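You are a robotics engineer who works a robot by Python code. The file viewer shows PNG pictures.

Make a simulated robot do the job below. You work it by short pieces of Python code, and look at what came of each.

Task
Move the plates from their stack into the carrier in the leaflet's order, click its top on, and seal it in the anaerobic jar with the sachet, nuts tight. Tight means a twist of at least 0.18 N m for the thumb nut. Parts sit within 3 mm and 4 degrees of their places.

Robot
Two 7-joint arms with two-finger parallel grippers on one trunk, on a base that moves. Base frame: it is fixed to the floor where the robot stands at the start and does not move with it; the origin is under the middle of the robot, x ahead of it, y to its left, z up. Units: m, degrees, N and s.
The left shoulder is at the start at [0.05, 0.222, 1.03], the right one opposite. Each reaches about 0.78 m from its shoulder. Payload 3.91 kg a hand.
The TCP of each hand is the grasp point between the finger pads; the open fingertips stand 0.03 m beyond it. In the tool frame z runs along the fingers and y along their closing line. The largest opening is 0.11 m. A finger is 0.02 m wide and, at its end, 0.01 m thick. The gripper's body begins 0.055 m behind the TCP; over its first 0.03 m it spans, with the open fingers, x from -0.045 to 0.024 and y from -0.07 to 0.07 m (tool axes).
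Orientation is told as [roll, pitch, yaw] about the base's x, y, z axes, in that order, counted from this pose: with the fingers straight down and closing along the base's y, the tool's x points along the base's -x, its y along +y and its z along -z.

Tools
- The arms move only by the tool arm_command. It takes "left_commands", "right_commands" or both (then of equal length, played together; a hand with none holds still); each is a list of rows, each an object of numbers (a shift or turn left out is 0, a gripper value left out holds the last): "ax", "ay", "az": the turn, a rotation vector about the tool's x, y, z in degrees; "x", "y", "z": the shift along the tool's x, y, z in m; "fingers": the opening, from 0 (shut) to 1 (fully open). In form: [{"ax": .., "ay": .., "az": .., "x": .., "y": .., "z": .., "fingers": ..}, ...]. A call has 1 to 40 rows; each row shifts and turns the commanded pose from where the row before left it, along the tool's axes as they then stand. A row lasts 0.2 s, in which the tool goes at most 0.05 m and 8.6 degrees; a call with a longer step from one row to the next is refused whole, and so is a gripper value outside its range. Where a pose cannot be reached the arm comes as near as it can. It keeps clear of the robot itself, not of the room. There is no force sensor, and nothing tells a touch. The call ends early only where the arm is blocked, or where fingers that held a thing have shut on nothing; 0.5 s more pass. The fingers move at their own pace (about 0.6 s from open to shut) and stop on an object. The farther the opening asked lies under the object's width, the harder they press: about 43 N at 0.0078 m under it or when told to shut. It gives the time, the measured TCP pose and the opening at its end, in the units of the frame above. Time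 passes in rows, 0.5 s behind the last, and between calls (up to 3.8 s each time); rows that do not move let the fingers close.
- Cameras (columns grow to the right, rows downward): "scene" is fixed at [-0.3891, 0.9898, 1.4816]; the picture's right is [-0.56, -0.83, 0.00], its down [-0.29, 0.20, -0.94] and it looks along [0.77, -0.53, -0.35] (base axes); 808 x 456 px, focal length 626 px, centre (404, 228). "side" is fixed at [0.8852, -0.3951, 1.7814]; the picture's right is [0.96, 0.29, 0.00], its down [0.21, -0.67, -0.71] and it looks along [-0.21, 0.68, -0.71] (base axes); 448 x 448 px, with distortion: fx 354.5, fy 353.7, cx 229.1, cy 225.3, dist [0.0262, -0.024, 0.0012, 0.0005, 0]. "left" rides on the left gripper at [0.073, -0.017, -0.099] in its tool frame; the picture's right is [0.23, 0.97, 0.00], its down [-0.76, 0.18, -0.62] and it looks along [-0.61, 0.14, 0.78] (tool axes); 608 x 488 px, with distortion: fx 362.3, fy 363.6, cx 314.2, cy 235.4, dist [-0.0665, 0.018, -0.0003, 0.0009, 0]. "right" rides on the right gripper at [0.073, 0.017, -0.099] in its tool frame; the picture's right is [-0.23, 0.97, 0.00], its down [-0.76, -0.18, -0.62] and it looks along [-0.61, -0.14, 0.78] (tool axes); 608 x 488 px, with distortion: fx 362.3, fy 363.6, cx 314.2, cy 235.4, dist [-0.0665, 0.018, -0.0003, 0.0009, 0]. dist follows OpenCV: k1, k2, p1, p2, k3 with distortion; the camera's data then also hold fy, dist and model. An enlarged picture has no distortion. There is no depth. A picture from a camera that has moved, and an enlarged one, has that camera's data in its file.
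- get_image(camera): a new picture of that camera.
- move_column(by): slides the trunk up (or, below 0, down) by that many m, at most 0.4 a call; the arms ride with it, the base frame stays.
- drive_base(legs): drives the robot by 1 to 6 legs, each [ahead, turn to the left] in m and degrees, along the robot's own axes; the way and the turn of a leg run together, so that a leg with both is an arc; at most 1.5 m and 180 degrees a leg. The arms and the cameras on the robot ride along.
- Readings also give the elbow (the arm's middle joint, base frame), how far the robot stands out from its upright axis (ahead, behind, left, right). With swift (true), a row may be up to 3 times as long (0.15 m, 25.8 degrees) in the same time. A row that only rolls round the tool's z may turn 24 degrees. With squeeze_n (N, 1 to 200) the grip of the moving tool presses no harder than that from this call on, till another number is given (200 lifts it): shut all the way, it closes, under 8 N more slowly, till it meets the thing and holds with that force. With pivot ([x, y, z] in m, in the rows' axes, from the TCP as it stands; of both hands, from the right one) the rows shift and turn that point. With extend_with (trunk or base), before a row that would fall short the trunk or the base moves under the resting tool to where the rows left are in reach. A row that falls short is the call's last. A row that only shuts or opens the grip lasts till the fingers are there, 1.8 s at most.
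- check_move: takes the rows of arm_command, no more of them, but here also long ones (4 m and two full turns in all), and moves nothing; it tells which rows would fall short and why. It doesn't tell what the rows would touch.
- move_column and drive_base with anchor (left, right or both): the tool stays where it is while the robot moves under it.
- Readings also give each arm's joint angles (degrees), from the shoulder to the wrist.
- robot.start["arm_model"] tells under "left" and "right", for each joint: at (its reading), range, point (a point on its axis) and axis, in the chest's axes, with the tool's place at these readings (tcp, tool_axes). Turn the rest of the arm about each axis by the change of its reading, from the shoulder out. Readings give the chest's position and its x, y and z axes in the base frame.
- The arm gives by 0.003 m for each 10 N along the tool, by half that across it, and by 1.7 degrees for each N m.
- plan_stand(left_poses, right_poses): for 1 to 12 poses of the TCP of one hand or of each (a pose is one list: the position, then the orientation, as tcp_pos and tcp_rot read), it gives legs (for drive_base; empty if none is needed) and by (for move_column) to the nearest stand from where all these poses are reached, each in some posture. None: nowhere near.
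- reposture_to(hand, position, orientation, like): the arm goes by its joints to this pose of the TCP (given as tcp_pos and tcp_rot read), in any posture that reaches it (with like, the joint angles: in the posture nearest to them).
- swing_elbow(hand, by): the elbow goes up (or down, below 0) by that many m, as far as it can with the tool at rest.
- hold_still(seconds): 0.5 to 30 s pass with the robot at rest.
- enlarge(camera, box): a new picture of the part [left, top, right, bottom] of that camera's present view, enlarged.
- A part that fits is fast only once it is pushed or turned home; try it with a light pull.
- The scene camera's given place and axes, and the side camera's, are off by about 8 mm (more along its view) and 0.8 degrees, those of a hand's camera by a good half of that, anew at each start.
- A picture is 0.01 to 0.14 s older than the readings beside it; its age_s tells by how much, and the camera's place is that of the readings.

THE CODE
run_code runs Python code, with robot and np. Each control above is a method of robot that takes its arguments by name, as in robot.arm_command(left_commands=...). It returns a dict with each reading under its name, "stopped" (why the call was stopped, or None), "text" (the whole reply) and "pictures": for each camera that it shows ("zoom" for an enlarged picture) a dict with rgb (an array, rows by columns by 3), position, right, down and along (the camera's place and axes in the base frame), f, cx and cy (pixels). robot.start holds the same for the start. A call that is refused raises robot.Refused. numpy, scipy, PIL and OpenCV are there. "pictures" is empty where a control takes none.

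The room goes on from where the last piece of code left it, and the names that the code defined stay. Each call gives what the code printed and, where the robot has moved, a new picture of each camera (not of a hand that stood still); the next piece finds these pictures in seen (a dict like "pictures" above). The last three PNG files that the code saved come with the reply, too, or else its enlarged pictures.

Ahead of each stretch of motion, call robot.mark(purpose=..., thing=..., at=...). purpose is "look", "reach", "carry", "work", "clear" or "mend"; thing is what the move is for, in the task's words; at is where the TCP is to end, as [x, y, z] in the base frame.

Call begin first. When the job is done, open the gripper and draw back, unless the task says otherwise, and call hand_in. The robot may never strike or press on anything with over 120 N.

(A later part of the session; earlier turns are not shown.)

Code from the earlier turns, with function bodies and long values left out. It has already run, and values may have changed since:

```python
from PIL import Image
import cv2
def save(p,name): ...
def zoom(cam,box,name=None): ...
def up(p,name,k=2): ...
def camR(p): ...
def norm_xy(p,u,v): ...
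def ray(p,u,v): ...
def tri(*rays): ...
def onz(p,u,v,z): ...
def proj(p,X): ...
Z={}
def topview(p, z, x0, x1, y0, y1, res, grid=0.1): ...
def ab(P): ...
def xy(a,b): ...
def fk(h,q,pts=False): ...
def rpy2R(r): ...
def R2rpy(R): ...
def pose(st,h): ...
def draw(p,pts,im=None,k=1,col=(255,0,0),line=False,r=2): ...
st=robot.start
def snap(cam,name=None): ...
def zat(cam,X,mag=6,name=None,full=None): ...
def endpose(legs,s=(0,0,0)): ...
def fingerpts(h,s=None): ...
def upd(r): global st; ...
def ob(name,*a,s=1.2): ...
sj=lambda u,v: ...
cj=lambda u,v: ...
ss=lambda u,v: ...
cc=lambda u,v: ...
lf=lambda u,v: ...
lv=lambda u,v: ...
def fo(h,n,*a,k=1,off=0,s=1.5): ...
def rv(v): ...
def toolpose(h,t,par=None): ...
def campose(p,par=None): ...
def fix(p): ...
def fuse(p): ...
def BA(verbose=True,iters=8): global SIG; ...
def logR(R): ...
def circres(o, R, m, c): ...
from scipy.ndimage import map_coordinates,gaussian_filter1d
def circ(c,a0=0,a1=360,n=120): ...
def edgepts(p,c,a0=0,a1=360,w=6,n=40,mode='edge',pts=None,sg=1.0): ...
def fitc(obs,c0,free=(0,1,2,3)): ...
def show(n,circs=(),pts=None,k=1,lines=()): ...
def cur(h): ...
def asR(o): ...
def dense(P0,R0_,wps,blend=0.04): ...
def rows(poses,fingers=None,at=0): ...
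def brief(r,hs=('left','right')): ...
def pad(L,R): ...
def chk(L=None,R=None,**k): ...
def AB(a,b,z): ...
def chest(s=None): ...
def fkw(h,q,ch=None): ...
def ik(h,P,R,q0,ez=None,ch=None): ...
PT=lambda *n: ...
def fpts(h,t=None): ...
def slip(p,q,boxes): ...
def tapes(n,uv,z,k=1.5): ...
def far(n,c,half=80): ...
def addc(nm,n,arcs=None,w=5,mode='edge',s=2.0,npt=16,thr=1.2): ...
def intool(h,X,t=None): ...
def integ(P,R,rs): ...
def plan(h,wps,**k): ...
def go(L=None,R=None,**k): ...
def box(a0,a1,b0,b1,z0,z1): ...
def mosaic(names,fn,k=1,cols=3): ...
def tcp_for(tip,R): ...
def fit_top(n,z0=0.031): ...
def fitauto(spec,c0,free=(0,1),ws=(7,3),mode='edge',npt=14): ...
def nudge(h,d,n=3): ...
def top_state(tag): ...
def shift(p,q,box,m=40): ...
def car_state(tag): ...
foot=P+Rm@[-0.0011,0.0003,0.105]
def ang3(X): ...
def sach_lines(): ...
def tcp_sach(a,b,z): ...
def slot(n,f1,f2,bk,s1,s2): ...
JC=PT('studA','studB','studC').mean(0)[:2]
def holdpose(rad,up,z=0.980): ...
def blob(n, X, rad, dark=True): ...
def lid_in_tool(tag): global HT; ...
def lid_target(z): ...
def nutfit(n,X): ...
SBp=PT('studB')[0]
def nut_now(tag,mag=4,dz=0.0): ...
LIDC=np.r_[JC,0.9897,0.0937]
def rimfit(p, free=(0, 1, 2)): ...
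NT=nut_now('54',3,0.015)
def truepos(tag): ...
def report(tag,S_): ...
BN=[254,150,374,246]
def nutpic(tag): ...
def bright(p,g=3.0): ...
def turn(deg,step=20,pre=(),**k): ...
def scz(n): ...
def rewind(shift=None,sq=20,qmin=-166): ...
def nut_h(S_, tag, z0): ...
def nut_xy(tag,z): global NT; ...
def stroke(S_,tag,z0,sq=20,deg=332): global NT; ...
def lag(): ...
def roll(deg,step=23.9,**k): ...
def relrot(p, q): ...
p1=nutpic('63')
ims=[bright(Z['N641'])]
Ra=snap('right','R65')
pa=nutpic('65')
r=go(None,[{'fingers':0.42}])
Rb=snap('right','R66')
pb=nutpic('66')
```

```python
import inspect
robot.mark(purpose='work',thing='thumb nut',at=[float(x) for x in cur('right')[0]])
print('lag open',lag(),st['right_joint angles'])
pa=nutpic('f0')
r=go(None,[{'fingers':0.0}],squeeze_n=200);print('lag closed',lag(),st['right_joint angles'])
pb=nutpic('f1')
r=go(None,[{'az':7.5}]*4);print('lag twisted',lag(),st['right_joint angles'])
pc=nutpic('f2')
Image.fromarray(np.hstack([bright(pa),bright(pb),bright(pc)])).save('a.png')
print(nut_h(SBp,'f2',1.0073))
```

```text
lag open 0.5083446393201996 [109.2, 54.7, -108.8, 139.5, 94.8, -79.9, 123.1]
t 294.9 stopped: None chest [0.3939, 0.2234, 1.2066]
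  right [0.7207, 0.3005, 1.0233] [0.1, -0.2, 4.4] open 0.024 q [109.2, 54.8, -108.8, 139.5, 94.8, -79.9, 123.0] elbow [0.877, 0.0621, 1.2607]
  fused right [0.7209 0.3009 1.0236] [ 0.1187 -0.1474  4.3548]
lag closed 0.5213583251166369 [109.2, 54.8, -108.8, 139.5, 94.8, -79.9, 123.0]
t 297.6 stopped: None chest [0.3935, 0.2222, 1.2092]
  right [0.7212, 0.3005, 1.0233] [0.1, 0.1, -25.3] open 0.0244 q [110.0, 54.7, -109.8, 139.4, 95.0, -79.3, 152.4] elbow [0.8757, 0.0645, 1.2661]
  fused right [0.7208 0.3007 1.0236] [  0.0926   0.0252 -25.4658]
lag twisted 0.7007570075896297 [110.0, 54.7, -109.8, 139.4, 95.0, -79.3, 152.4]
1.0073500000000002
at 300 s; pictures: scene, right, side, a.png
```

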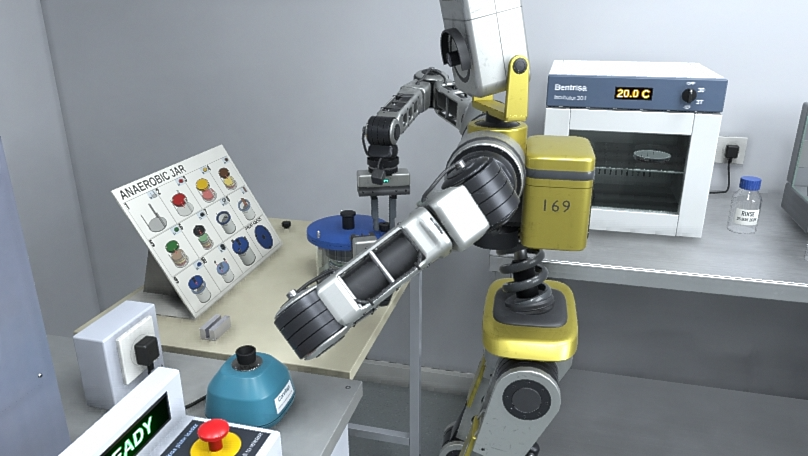

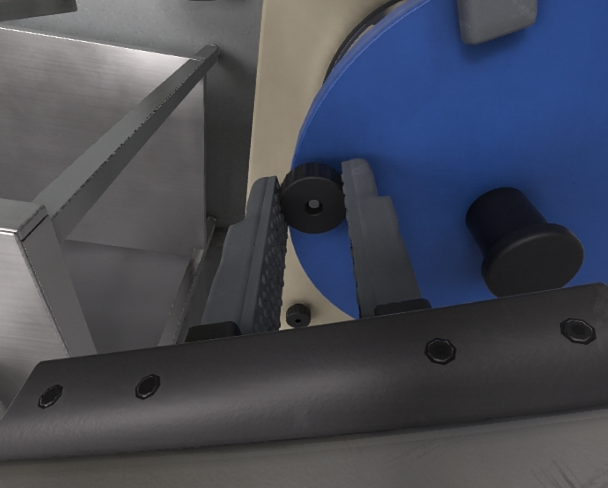

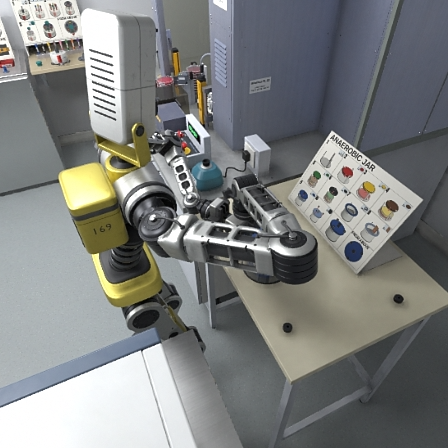

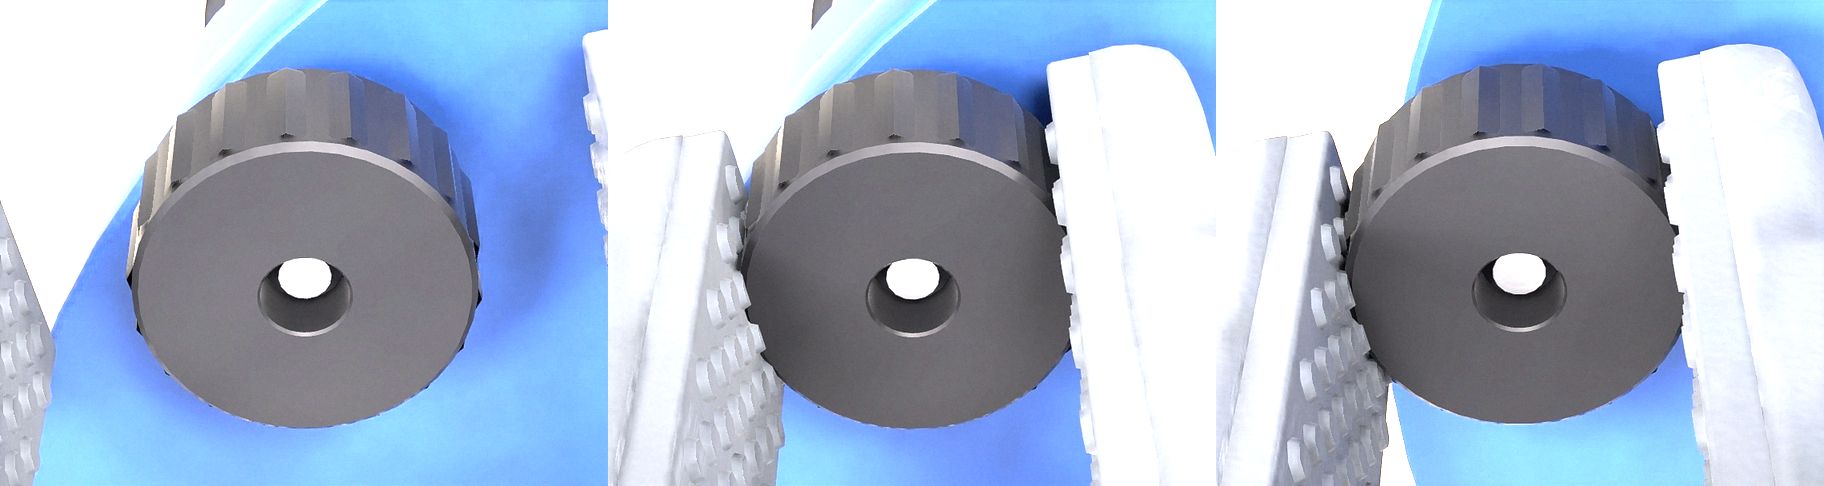

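```python
names=[k for k in Z if k.startswith('N') and Z[k].get('cam')=='right']
names.sort(key=lambda k:Z[k]['t'])
print(BN,[(k,Z[k]['t']) for k in names])
Image.fromarray(np.hstack([cv2.resize(bright(Z[k],2.2)[240:350,245:365],None,fx=5,fy=5,interpolation=cv2.INTER_CUBIC) for k in ('Nf0','Nf1','Nf2')])).save('a.png')
def studgap(p):
    g=p['rgb'].astype(float).mean(2);sub=cv2.GaussianBlur(g,(0,0),4)[220:340,250:360];v,u=np.unravel_index(sub.argmax(),sub.shape);u+=250;v+=220
    m=(g[v-40:v+40,u-40:u+40]>0.7*g[v-2:v+3,u-2:u+3].mean());ys,xs=np.nonzero(m);u=int(round(xs.mean()))+u-40;v=int(round(ys.mean()))+v-40
    prof=g[v-45:v+45,u-8:u+9].mean(1);d=np.gradient(prof)
    def pk(s):
        i=np.argmax(s*d);w=np.clip(s*d[i-2:i+3],0,None);return (w*np.arange(i-2,i+3)).sum()/w.sum()
    return pk(-1)-pk(1),u,v
for k in names:
    try: print(k,Z[k]['t'],np.round(studgap(Z[k]),2), round(R2rpy(toolpose('right',Z[k]['t'])[1])[2],1))
    except Exception as e: print(k,e)
```

```text
[254, 150, 374, 246] [('N55', 169.9), ('N56', 178.9), ('N57', 187.3), ('N58', 198.3), ('N59', 204.7), ('N60a', 213.2), ('N60b', 217.9), ('N61', 226.6), ('N610', 229.8), ('N611', 232.8), ('N612', 236.3), ('N613', 239.3), ('N62', 248.3), ('N620', 250.7), ('N621', 253.6), ('N622', 256.4), ('N623', 259.4), ('N624', 262.2), ('N63', 267.4), ('N640', 273.6), ('N641', 277.1), ('N650', 283.0), ('N651', 285.5), ('N65', 285.5), ('N66', 290.1), ('Nf0', 290.1), ('Nf1', 294.9), ('Nf2', 297.6)]
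N55 operands could not be broadcast together with shapes (3,) (5,) 
N56 178.9 [  2.66 365.   343.  ] 125.0
N57 operands could not be broadcast together with shapes (0,) (5,) 
N58 198.3 [ 12.17 365.   343.  ] -66.9
N59 operands could not be broadcast together with shapes (0,) (5,) 
N60a 213.2 [  5.97 322.   265.  ] -66.7
N60b 217.9 [ 29.91 302.   269.  ] -38.6
N61 226.6 [ 29.48 303.   281.  ] -67.0
N610 229.8 [ 31.4 297.  281. ] 128.1
N611 232.8 [ 34.37 303.   285.  ] 58.2
N612 236.3 [ 35.01 303.   285.  ] 10.1
N613 239.3 [ 36.12 303.   286.  ] -37.9
N62 248.3 [ 36.38 304.   269.  ] -67.0
N620 250.7 [ 37.51 304.   270.  ] -114.1
N621 253.6 [ 38.47 303.   270.  ] -161.0
N622 256.4 [ 38.72 303.   271.  ] 159.1
N623 259.4 [ 39.32 301.   270.  ] 119.1
N624 262.2 [ 39.63 303.   273.  ] 79.5
N63 267.4 [ 39.28 306.   286.  ] 64.3
N640 273.6 [ 39.71 304.   277.  ] 49.3
N641 277.1 [ 40.26 302.   271.  ] 34.5
N650 283.0 [ 40.32 303.   273.  ] 19.8
N651 285.5 [ 39.85 303.   276.  ] 4.7
N65 285.5 [ 39.89 304.   276.  ] 4.7
N66 290.1 [ 39.84 305.   277.  ] 4.3
Nf0 290.1 [ 39.83 304.   277.  ] 4.3
Nf1 294.9 [ 39.96 304.   278.  ] 4.4
Nf2 297.6 [ 40.64 303.   273.  ] -25.5
at 300 s; pictures: a.png
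```

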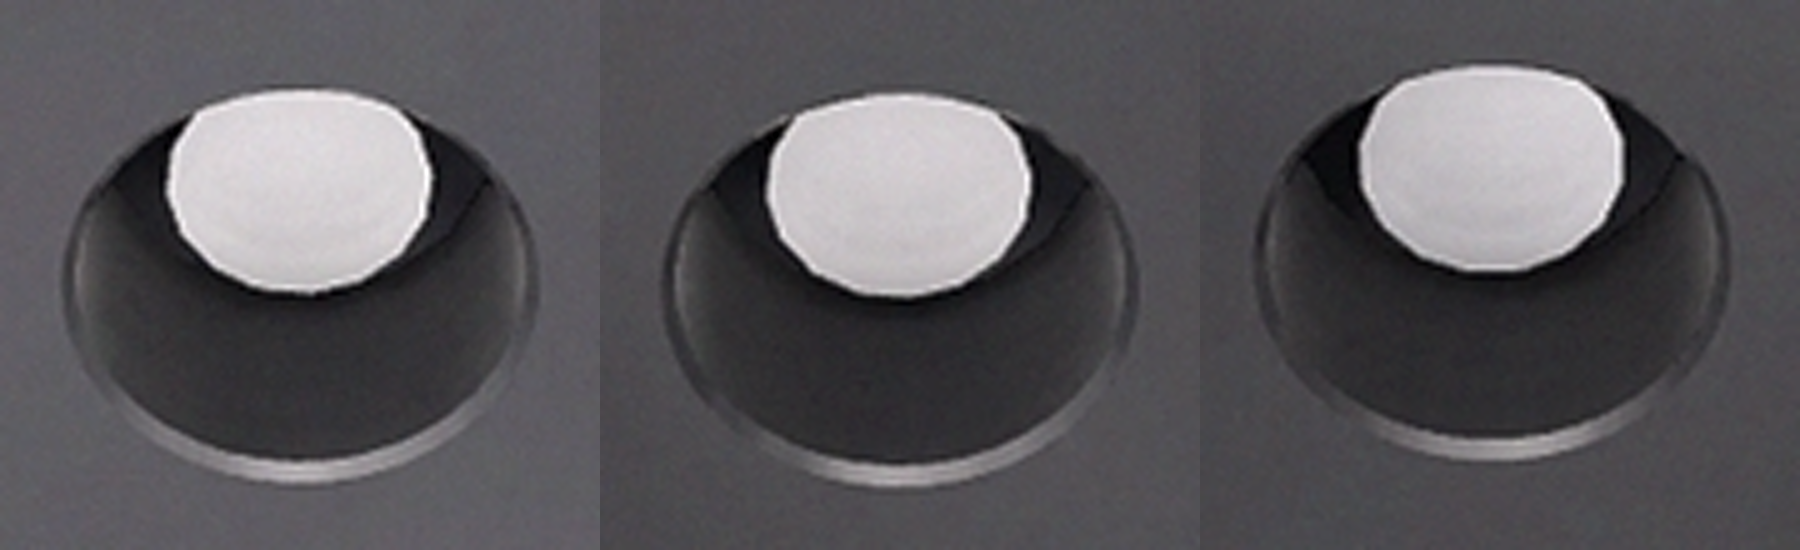

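```python
def unwrap(n,X):
    c,e,nr,e2=nutfit(n,X);q=fix(n);rs=np.arange(0.002,0.0145,0.00005);th=np.radians(np.arange(0,360,0.25))
    Pp=np.array([[c[0]+r_*np.cos(th),c[1]+r_*np.sin(th),0*th+c[2]] for r_ in rs]).transpose(0,2,1).reshape(-1,3)
    uv=proj(q,Pp)-0.5;g=q['rgb'].astype(float).mean(2)
    return map_coordinates(g,uv.T[::-1],order=1).reshape(len(rs),-1)
XB=np.r_[SBp[:2],1.00735]
U=[unwrap(n,XB) for n in('N640','N641','N650','N651','Nf1','Nf2')]
def hp(u): return np.clip(128+(u-cv2.GaussianBlur(u,(0,0),sigmaX=30,sigmaY=0.1))*14,0,255).astype(np.uint8)
Image.fromarray(np.vstack([hp(u) for u in U])).save('a.png')
```

```text
at 300 s; pictures: a.png
```

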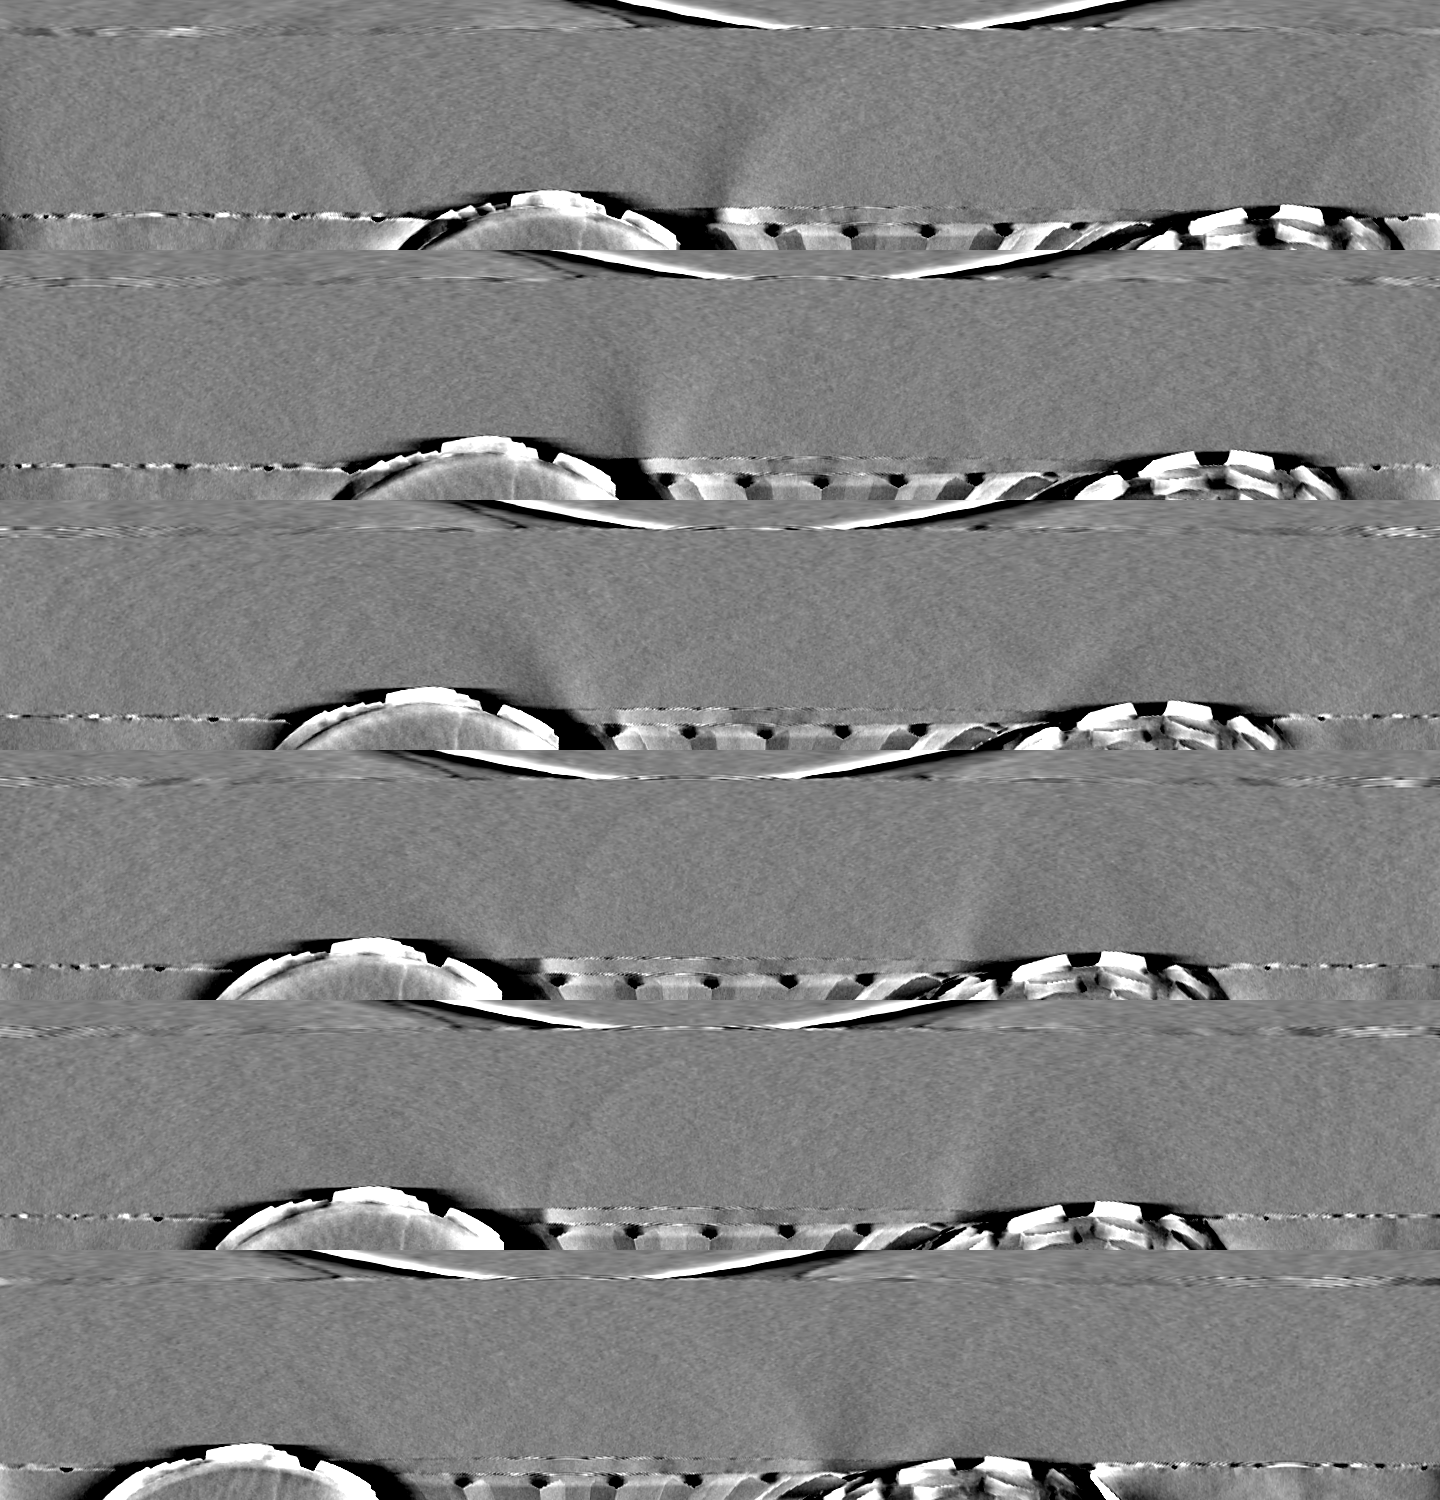

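```python
N2=PT('nut2')[0];SCp=PT('studC')[0];SAp=PT('studA')[0];print(N2,SCp,SAp,SBp)
P0=cur('right')[0]
pl=plan('right',[(P0+[0,0,0.045],None),([N2[0],N2[1],1.06],80),([N2[0],N2[1],0.925],120)])
R=[{'fingers':0.42}]+rows(pl);print(len(R))
for p,Rr in pl[::2]: print(p.round(4),R2rpy(Rr).round(1))
c=chk(None,R)
```

```text
[0.8938 0.1441 0.8778] [0.8647 0.3298 1.0042] [0.7681 0.4386 1.0049] [0.7222 0.3006 1.0047]
24
[0.7208 0.3007 1.0236] [  0.1  -0.  -26.2]
[0.7295 0.2928 1.0597] [  0.1  -0.  -26.2]
[0.7442 0.2795 1.0669] [  0.1  -0.  -13. ]
[0.7664 0.2594 1.0663] [ 0.1 -0.   1.8]
[0.7904 0.2376 1.0651] [ 0.  -0.  16.6]
[0.8145 0.2158 1.0639] [ 0.  -0.  31.3]
[0.8386 0.194  1.0627] [ 0.  -0.  46.1]
[0.8627 0.1722 1.0615] [ 0.  -0.  60.9]
[0.8809 0.1558 1.056 ] [ 0.  -0.  75.7]
[0.8937 0.1442 1.0247] [ 0.   0.  90.4]
[0.8938 0.1441 0.9749] [  0.    0.  105.2]
[0.8938 0.1441 0.9312] [  0.    0.  118.2]
every row is in reach
at 302 s; pictures: scene, side
```

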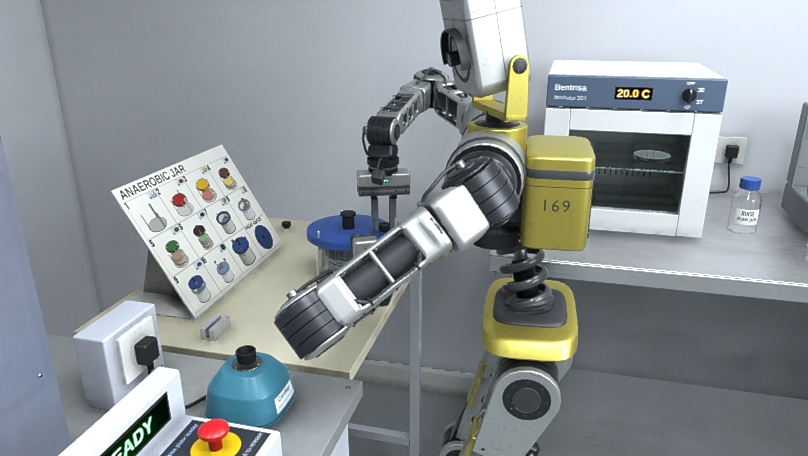

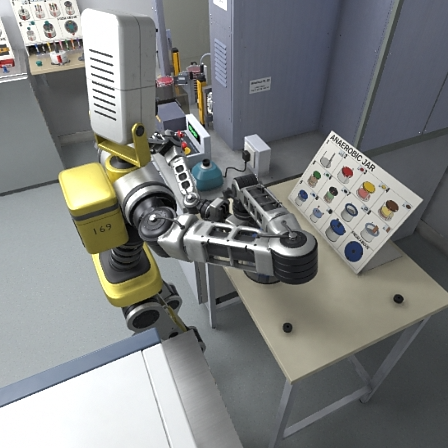

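```python
print(pl[1][0])
robot.mark(purpose='reach',thing='thumb nut',at=[float(N2[0]),float(N2[1]),0.8936])
r=go(None,R,squeeze_n=30);print('lag',lag())
Rr=snap('right','R70');zat('right',N2,5,'R70_n',Rr)
c,e,nr,e2=nutfit('R70_n',N2);print(c,e,nr,e2,'in tool',intool('right',c[:3]))
Image.fromarray(show('R70_n',[c,np.r_[c[:3],nr]],k=1.5)).save('a.png')
```

```text
[0.7209 0.3006 1.0334]
t 308.9 stopped: None chest [0.3944, 0.2223, 1.2081]
  right [0.8953, 0.1436, 0.9247] [0.5, 0.0, 120.2] open 0.0463 q [101.6, 94.2, -120.9, 120.2, 79.5, -74.1, -47.7] elbow [0.7956, -0.1119, 1.1983]
  fused right [0.8953 0.1434 0.924 ] [  0.4048  -0.0719 120.144 ]
lag 0.14397427719595157
[0.8942 0.1436 0.8778 0.0034] 0.09 0.012813544289915175 0.26 in tool [-0.0007  0.0005  0.0462]
at 311 s; pictures: scene, right, side, a.png
```

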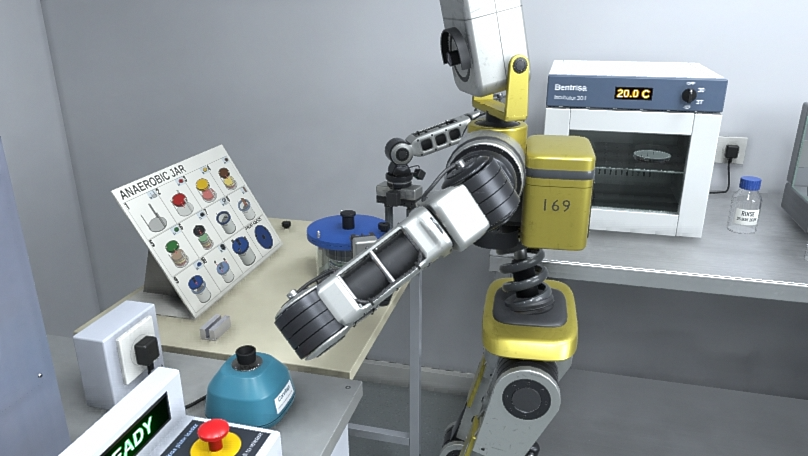

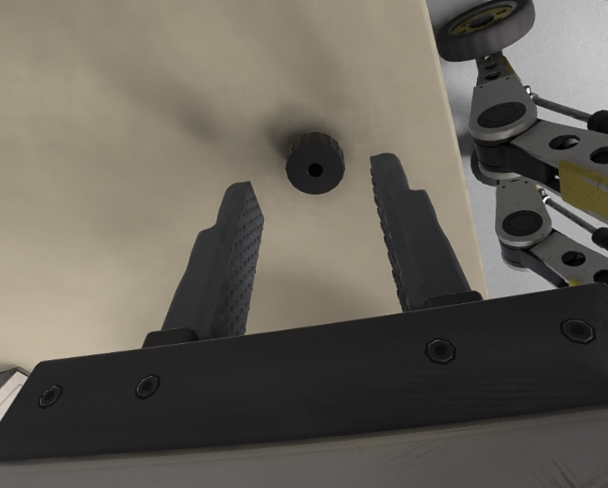

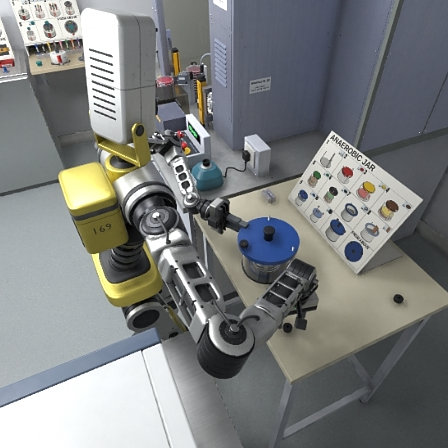

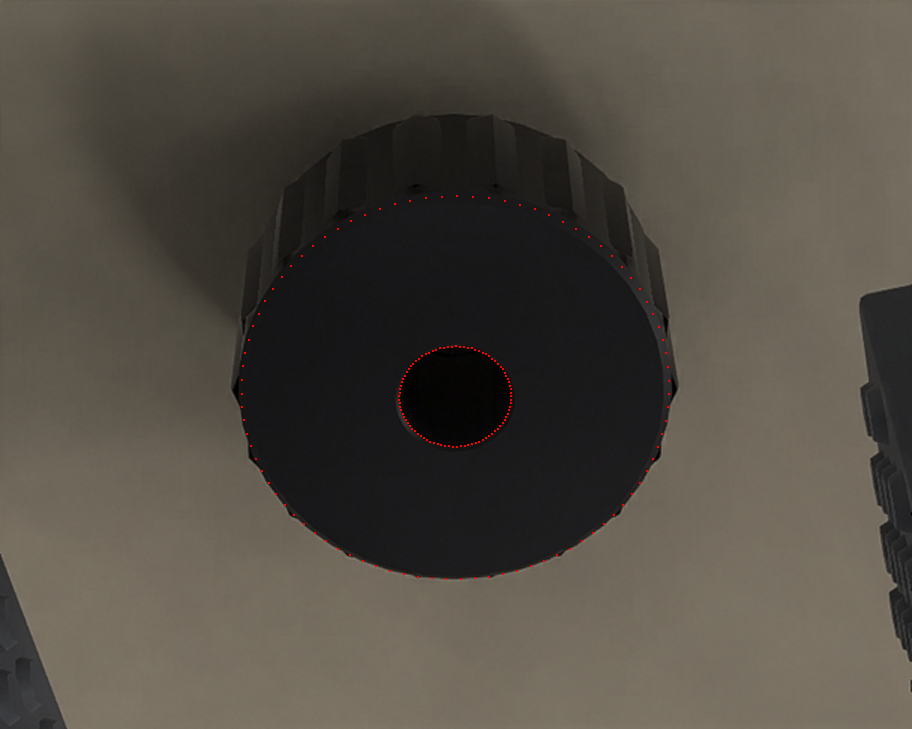

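```python
N2m=c[:3].copy();P0=cur('right')[0];d=np.r_[N2m[:2],0.8938]-P0;print(d)
r=go(None,nudge('right',d*[0.8,0.8,1],3))
Rr=snap('right','R71');zat('right',N2m,5,'R71_n',Rr)
c,e,nr,e2=nutfit('R71_n',N2m);print(c,e,nr,e2,'in tool',intool('right',c[:3]),NT)
Image.fromarray(show('R71_n',[c,np.r_[c[:3],nr]],k=1.2)).save('a.png')
```

```text
[-0.0011  0.0002 -0.0302]
t 313.8 stopped: None chest [0.3944, 0.2223, 1.2081]
  right [0.894, 0.1439, 0.8953] [0.3, 0.0, 120.0] open 0.0463 q [97.8, 91.7, -123.6, 117.9, 77.3, -67.8, -46.4] elbow [0.802, -0.1048, 1.1947]
  fused right [0.8947 0.1441 0.8952] [  0.3204  -0.0143 120.0066]
[0.8938 0.145  0.8778 0.0034] 0.13 0.012849636485697908 0.38 in tool [-0.0012  0.0002  0.0174] [-0.0003 -0.      0.0135]
at 316 s; pictures: scene, right, side, a.png
```

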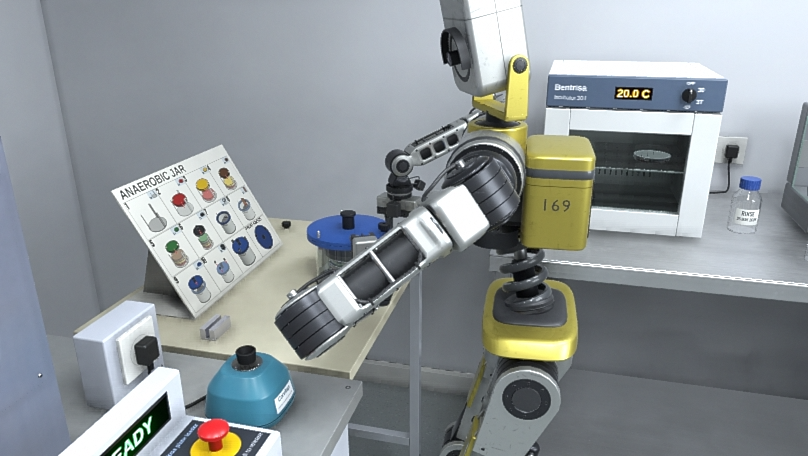

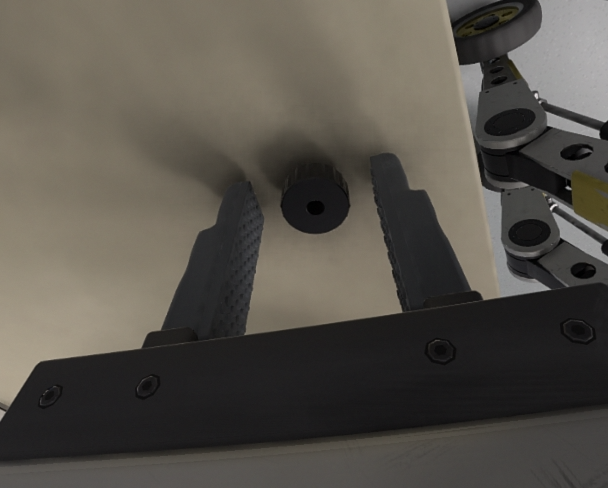

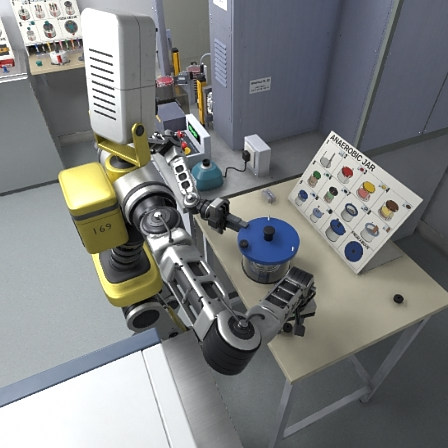

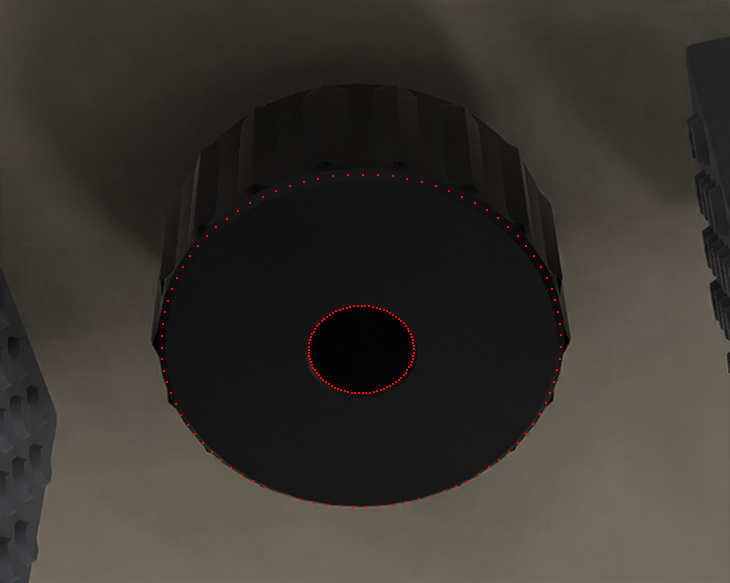

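```python
r=go(None,[{'x':-0.0009,'z':0.0012},{'fingers':0.0}],squeeze_n=30)
assert 0.022<r['right_opening']<0.027
Rr=snap('right','R72');zat('right',N2m,5,'R72_n',Rr)
c,e,nr,e2=nutfit('R72_n',N2m);NT=intool('right',c[:3]);print(c,e,nr,e2,'in tool',NT);nutpic('72')
P0=cur('right')[0];Rt=rpy2R([0,0,255]);Ph=SCp+[0,0,0.008+0.0177]-Rt@NT
pl=plan('right',[([P0[0],P0[1],1.07],185),([Ph[0],Ph[1],1.075],245),(Ph,255)])
R=rows(pl);print(len(R))
for p,Rr in pl: print(p.round(4),R2rpy(Rr).round(1),round(np.hypot(*(p[:2]-JC)),3))
c=chk(None,R)
```

```text
t 319.1 stopped: None chest [0.3944, 0.2223, 1.2081]
  right [0.8939, 0.1446, 0.8932] [0.4, 0.0, 120.4] open 0.0249 q [97.5, 91.5, -123.6, 118.1, 77.1, -67.5, -46.4] elbow [0.8059, -0.1039, 1.2005]
  fused right [0.8939 0.1443 0.893 ] [  0.3264  -0.0176 120.3815]
[0.8939 0.1445 0.8778 0.0034] 0.22 0.012768739179034707 0.55 in tool [-0.0002 -0.0002  0.0152]
21
[0.8939 0.1443 0.893 ] [  0.   0. 120.] 0.238
[0.8939 0.1443 0.8979] [  0.    0.  121.8] 0.238
[0.8939 0.1443 0.9124] [  0.    0.  127.1] 0.238
[0.8939 0.1443 0.9317] [  0.    0.  134.2] 0.238
[0.8939 0.1443 0.9511] [  0.    0.  141.3] 0.238
[0.8939 0.1443 0.9704] [  0.    0.  148.4] 0.238
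[0.8939 0.1443 0.9898] [  0.    0.  155.5] 0.238
[0.8939 0.1443 1.0091] [  0.    0.  162.6] 0.238
[0.8939 0.1443 1.0285] [  0.    0.  169.7] 0.238
[0.8936 0.1463 1.046 ] [  0.   -0.  176.9] 0.236
[0.8925 0.153  1.059 ] [   0.   -0. -176.] 0.23
[0.8905 0.1659 1.0679] [   0.     0.  -168.9] 0.218
[0.8875 0.185  1.0711] [   0.     0.  -161.8] 0.2
[0.8841 0.207  1.0717] [   0.     0.  -154.7] 0.179
[0.8807 0.229  1.0723] [   0.     0.  -147.6] 0.159
[0.8773 0.251  1.0729] [   0.     0.  -140.5] 0.14
[0.8738 0.273  1.0735] [   0.     0.  -133.4] 0.122
[0.8705 0.2945 1.074 ] [   0.     0.  -126.3] 0.106
[0.8685 0.3072 1.0728] [   0.     0.  -119.2] 0.097
[0.866  0.3236 1.0652] [   0.     0.  -112.1] 0.087
[0.865  0.3298 1.0505] [   0.     0.  -106.8] 0.084
[0.865  0.3299 1.0452] [   0.    0. -105.] 0.084
every row is in reach
at 322 s; pictures: scene, right, side, 646_zoom.png, 647_zoom.png
```

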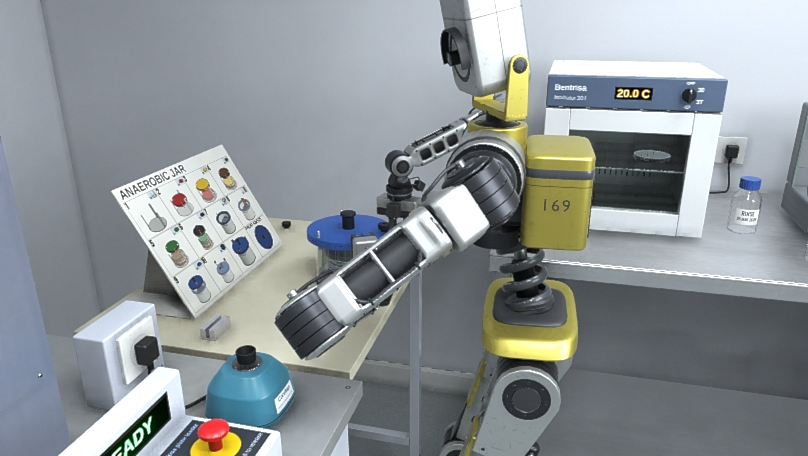

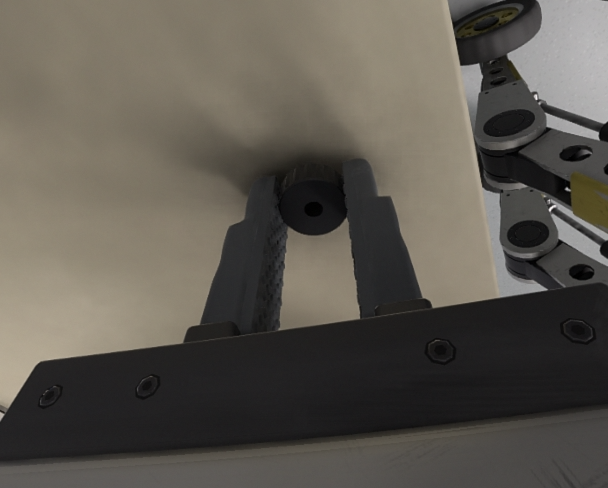

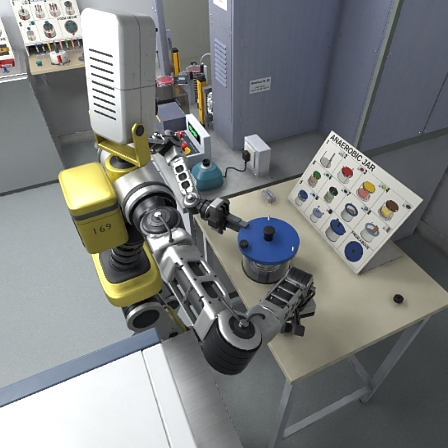

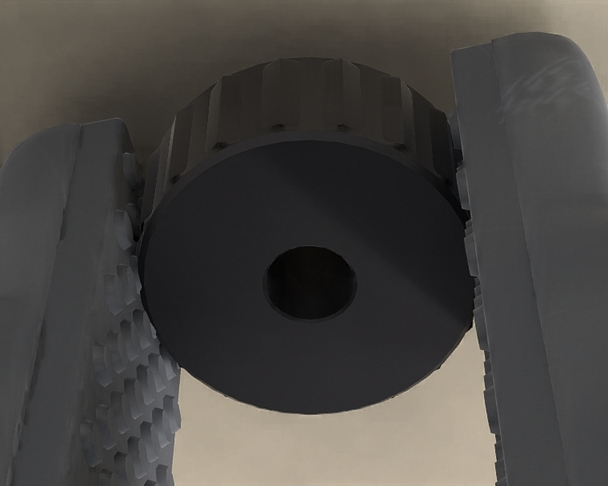

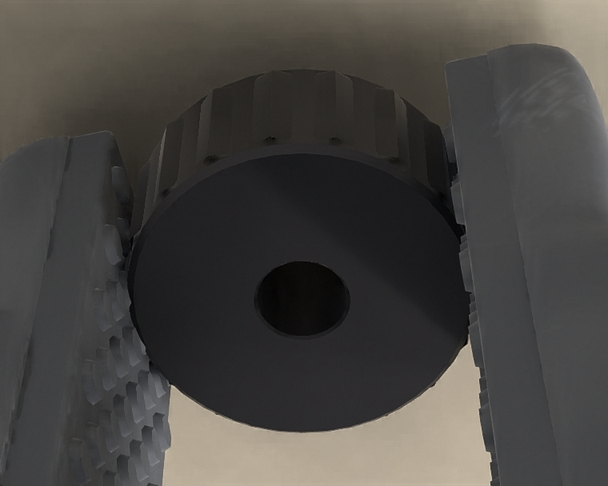

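```python
NT=np.array([-0.0004,-0.0001,0.0156])
Ph=SCp+[0,0,0.025+0.0177]-Rt@NT
pl=plan('right',[([P0[0],P0[1],1.07],185),([Ph[0],Ph[1],1.075],252),(Ph,255)])
R=rows(pl)
robot.mark(purpose='carry',thing='thumb nut',at=[float(SCp[0]),float(SCp[1]),1.026])
r=go(None,R);print('lag',lag())
Rr=snap('right','R73');zat('right',SCp+[0,0,0.005],4,'R73_s',Rr);nutpic('73');zat('scene',SCp+[0,0,0.02],6,'scene73');zat('side',SCp,6,'side73')
print(rimfit(Rr),intool('right',SCp))
P,Rm=cur('right');nt=P+Rm@NT
cs=[np.r_[SCp,0.003],np.r_[SCp[:2],0.990,0.003],np.r_[nt,0.0128]]
Image.fromarray(np.hstack([show('R73_s',cs,[SCp],k=1.5),show('R73',[LIDC],[SCp],k=1.5)])).save('a.png')
Image.fromarray(show('scene73',cs,[SCp],k=2)).save('b.png')
```

```text
t 327.7 stopped: None chest [0.3938, 0.2222, 1.2069]
  right [0.865, 0.3307, 1.0638] [-0.1, 0.1, -104.6] open 0.0249 q [106.7, 59.2, -101.4, 111.2, 99.0, -89.5, -159.2] elbow [0.8759, 0.0427, 1.2539]
  fused right [0.8646 0.3311 1.0638] [  -0.1242    0.1977 -104.6701]
lag 0.329926918585727
(array([-0.0005, -0.0011, -0.    ,  0.    ]), 52, 0.24) [-0.0014  0.0005  0.0595]
Traceback (most recent call last):
  File "code87", line 12, in <module>
    Image.fromarray(np.hstack([show('R73_s',cs,[SCp],k=1.5),show('R73',[LIDC],[SCp],k=1.5)])).save('a.png')
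                    ~~~~~~~~~^^^^^^^^^^^^^^^^^^^^^^^^^^^^^^^^^^^^^^^^^^^^^^^^^^^^^^^^^^^^^^^
ValueError: all the input array dimensions except for the concatenation axis must match exactly, but along dimension 0, the array at index 0 has size 729 and the array at index 1 has size 732
at 331 s; pictures: scene, right, side, 654_zoom.png, 655_zoom.png, 656_zoom.png
```

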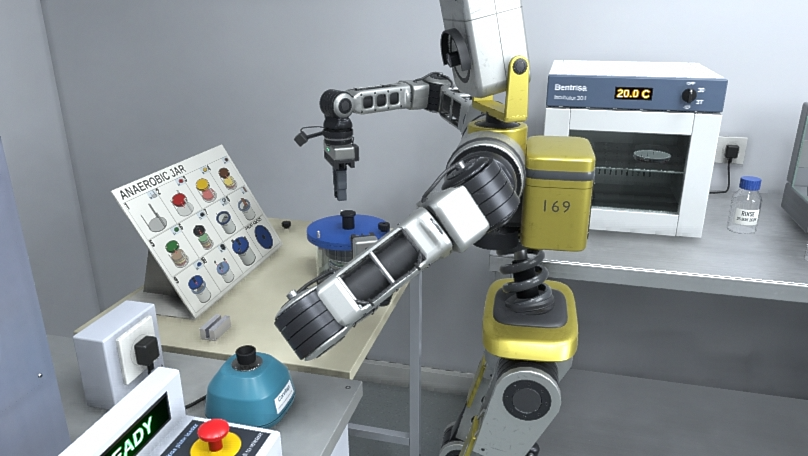

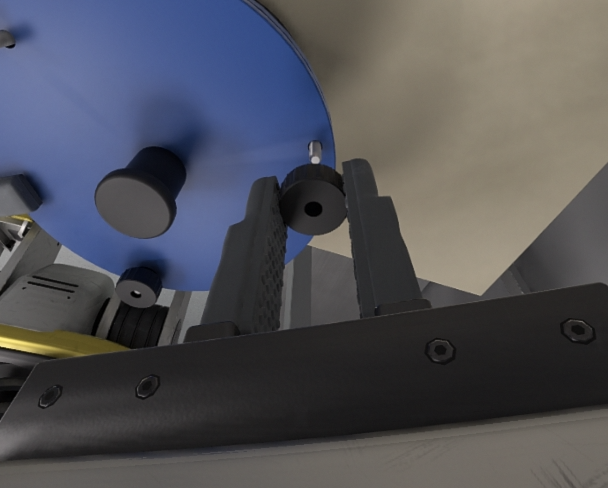

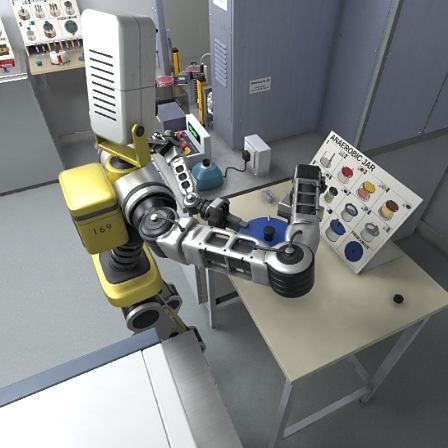

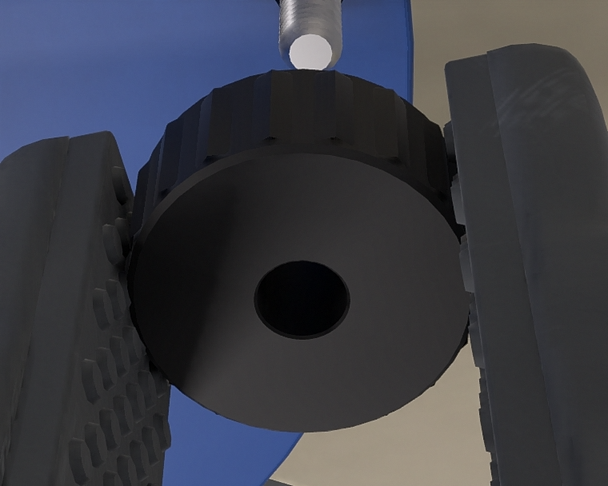

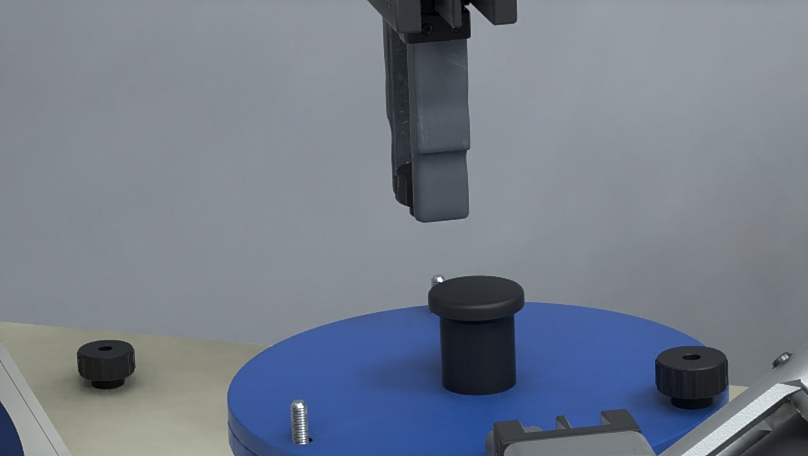

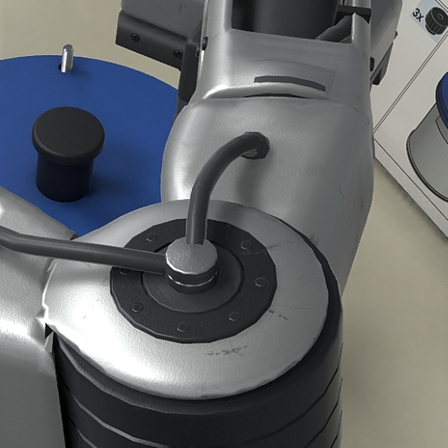

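```python
def studfit(n,S_):
    c=np.r_[S_,0.0021]
    for w in(10,4,2): c,e=fitc([(n,edgepts(n,c,0,345,w,24))],c,(0,1) if w>2 else (0,1,3))
    return c,e
q=fix('N73');X=onz(q,(310.7,53),1.0043);print(X)
c,e=studfit('N73',np.ravel(X));print(c,e,'tool',intool('right',c[:3]),'vs model',c[:3]-SCp)
cs=[c,np.r_[c[:2],0.990,0.003],np.r_[nt,0.0128]]
Image.fromarray(np.hstack([show('R73_s',cs,[SCp],k=1.5)[:729],show('R73',[LIDC],[SCp],k=1.5)[:729]])).save('a.png')
Image.fromarray(show('scene73',cs,np.vstack([[SCp],fpts('right')]),k=2)).save('b.png')
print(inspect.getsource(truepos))
foot=P+Rm@(NT+[0,0,0.0177]);print('foot-stud',foot-c[:3])
```

```text
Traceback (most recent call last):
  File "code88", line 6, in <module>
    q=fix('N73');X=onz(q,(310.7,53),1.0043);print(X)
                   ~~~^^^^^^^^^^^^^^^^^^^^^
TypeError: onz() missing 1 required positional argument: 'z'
at 331 s; pictures: none, as the robot has not moved
```

```python
q=fix('N73');X=onz(q,310.7,53,1.0043);print(X)
c,e=studfit('N73',np.ravel(X));print(c,e,'tool',intool('right',c[:3]),'vs model',c[:3]-SCp)
cs=[c,np.r_[c[:2],0.990,0.003],np.r_[nt,0.0128]]
Image.fromarray(np.hstack([show('R73_s',cs,[SCp],k=1.5)[:729],show('R73',[LIDC],[SCp],k=1.5)[:729]])).save('a.png')
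Image.fromarray(show('scene73',cs,np.vstack([[SCp],fpts('right')]),k=2)).save('b.png')
foot=P+Rm@(NT+[0,0,0.0177]);print('foot-stud',foot-c[:3])
```

```text
[0.8641 0.3288 1.0043]
[0.8641 0.3287 1.0043 0.002 ] 0.04 tool [-0.0026  0.0002  0.0595] vs model [-0.0006 -0.001   0.0001]
foot-stud [0.0003 0.0021 0.0262]
at 331 s; pictures: a.png, b.png
```

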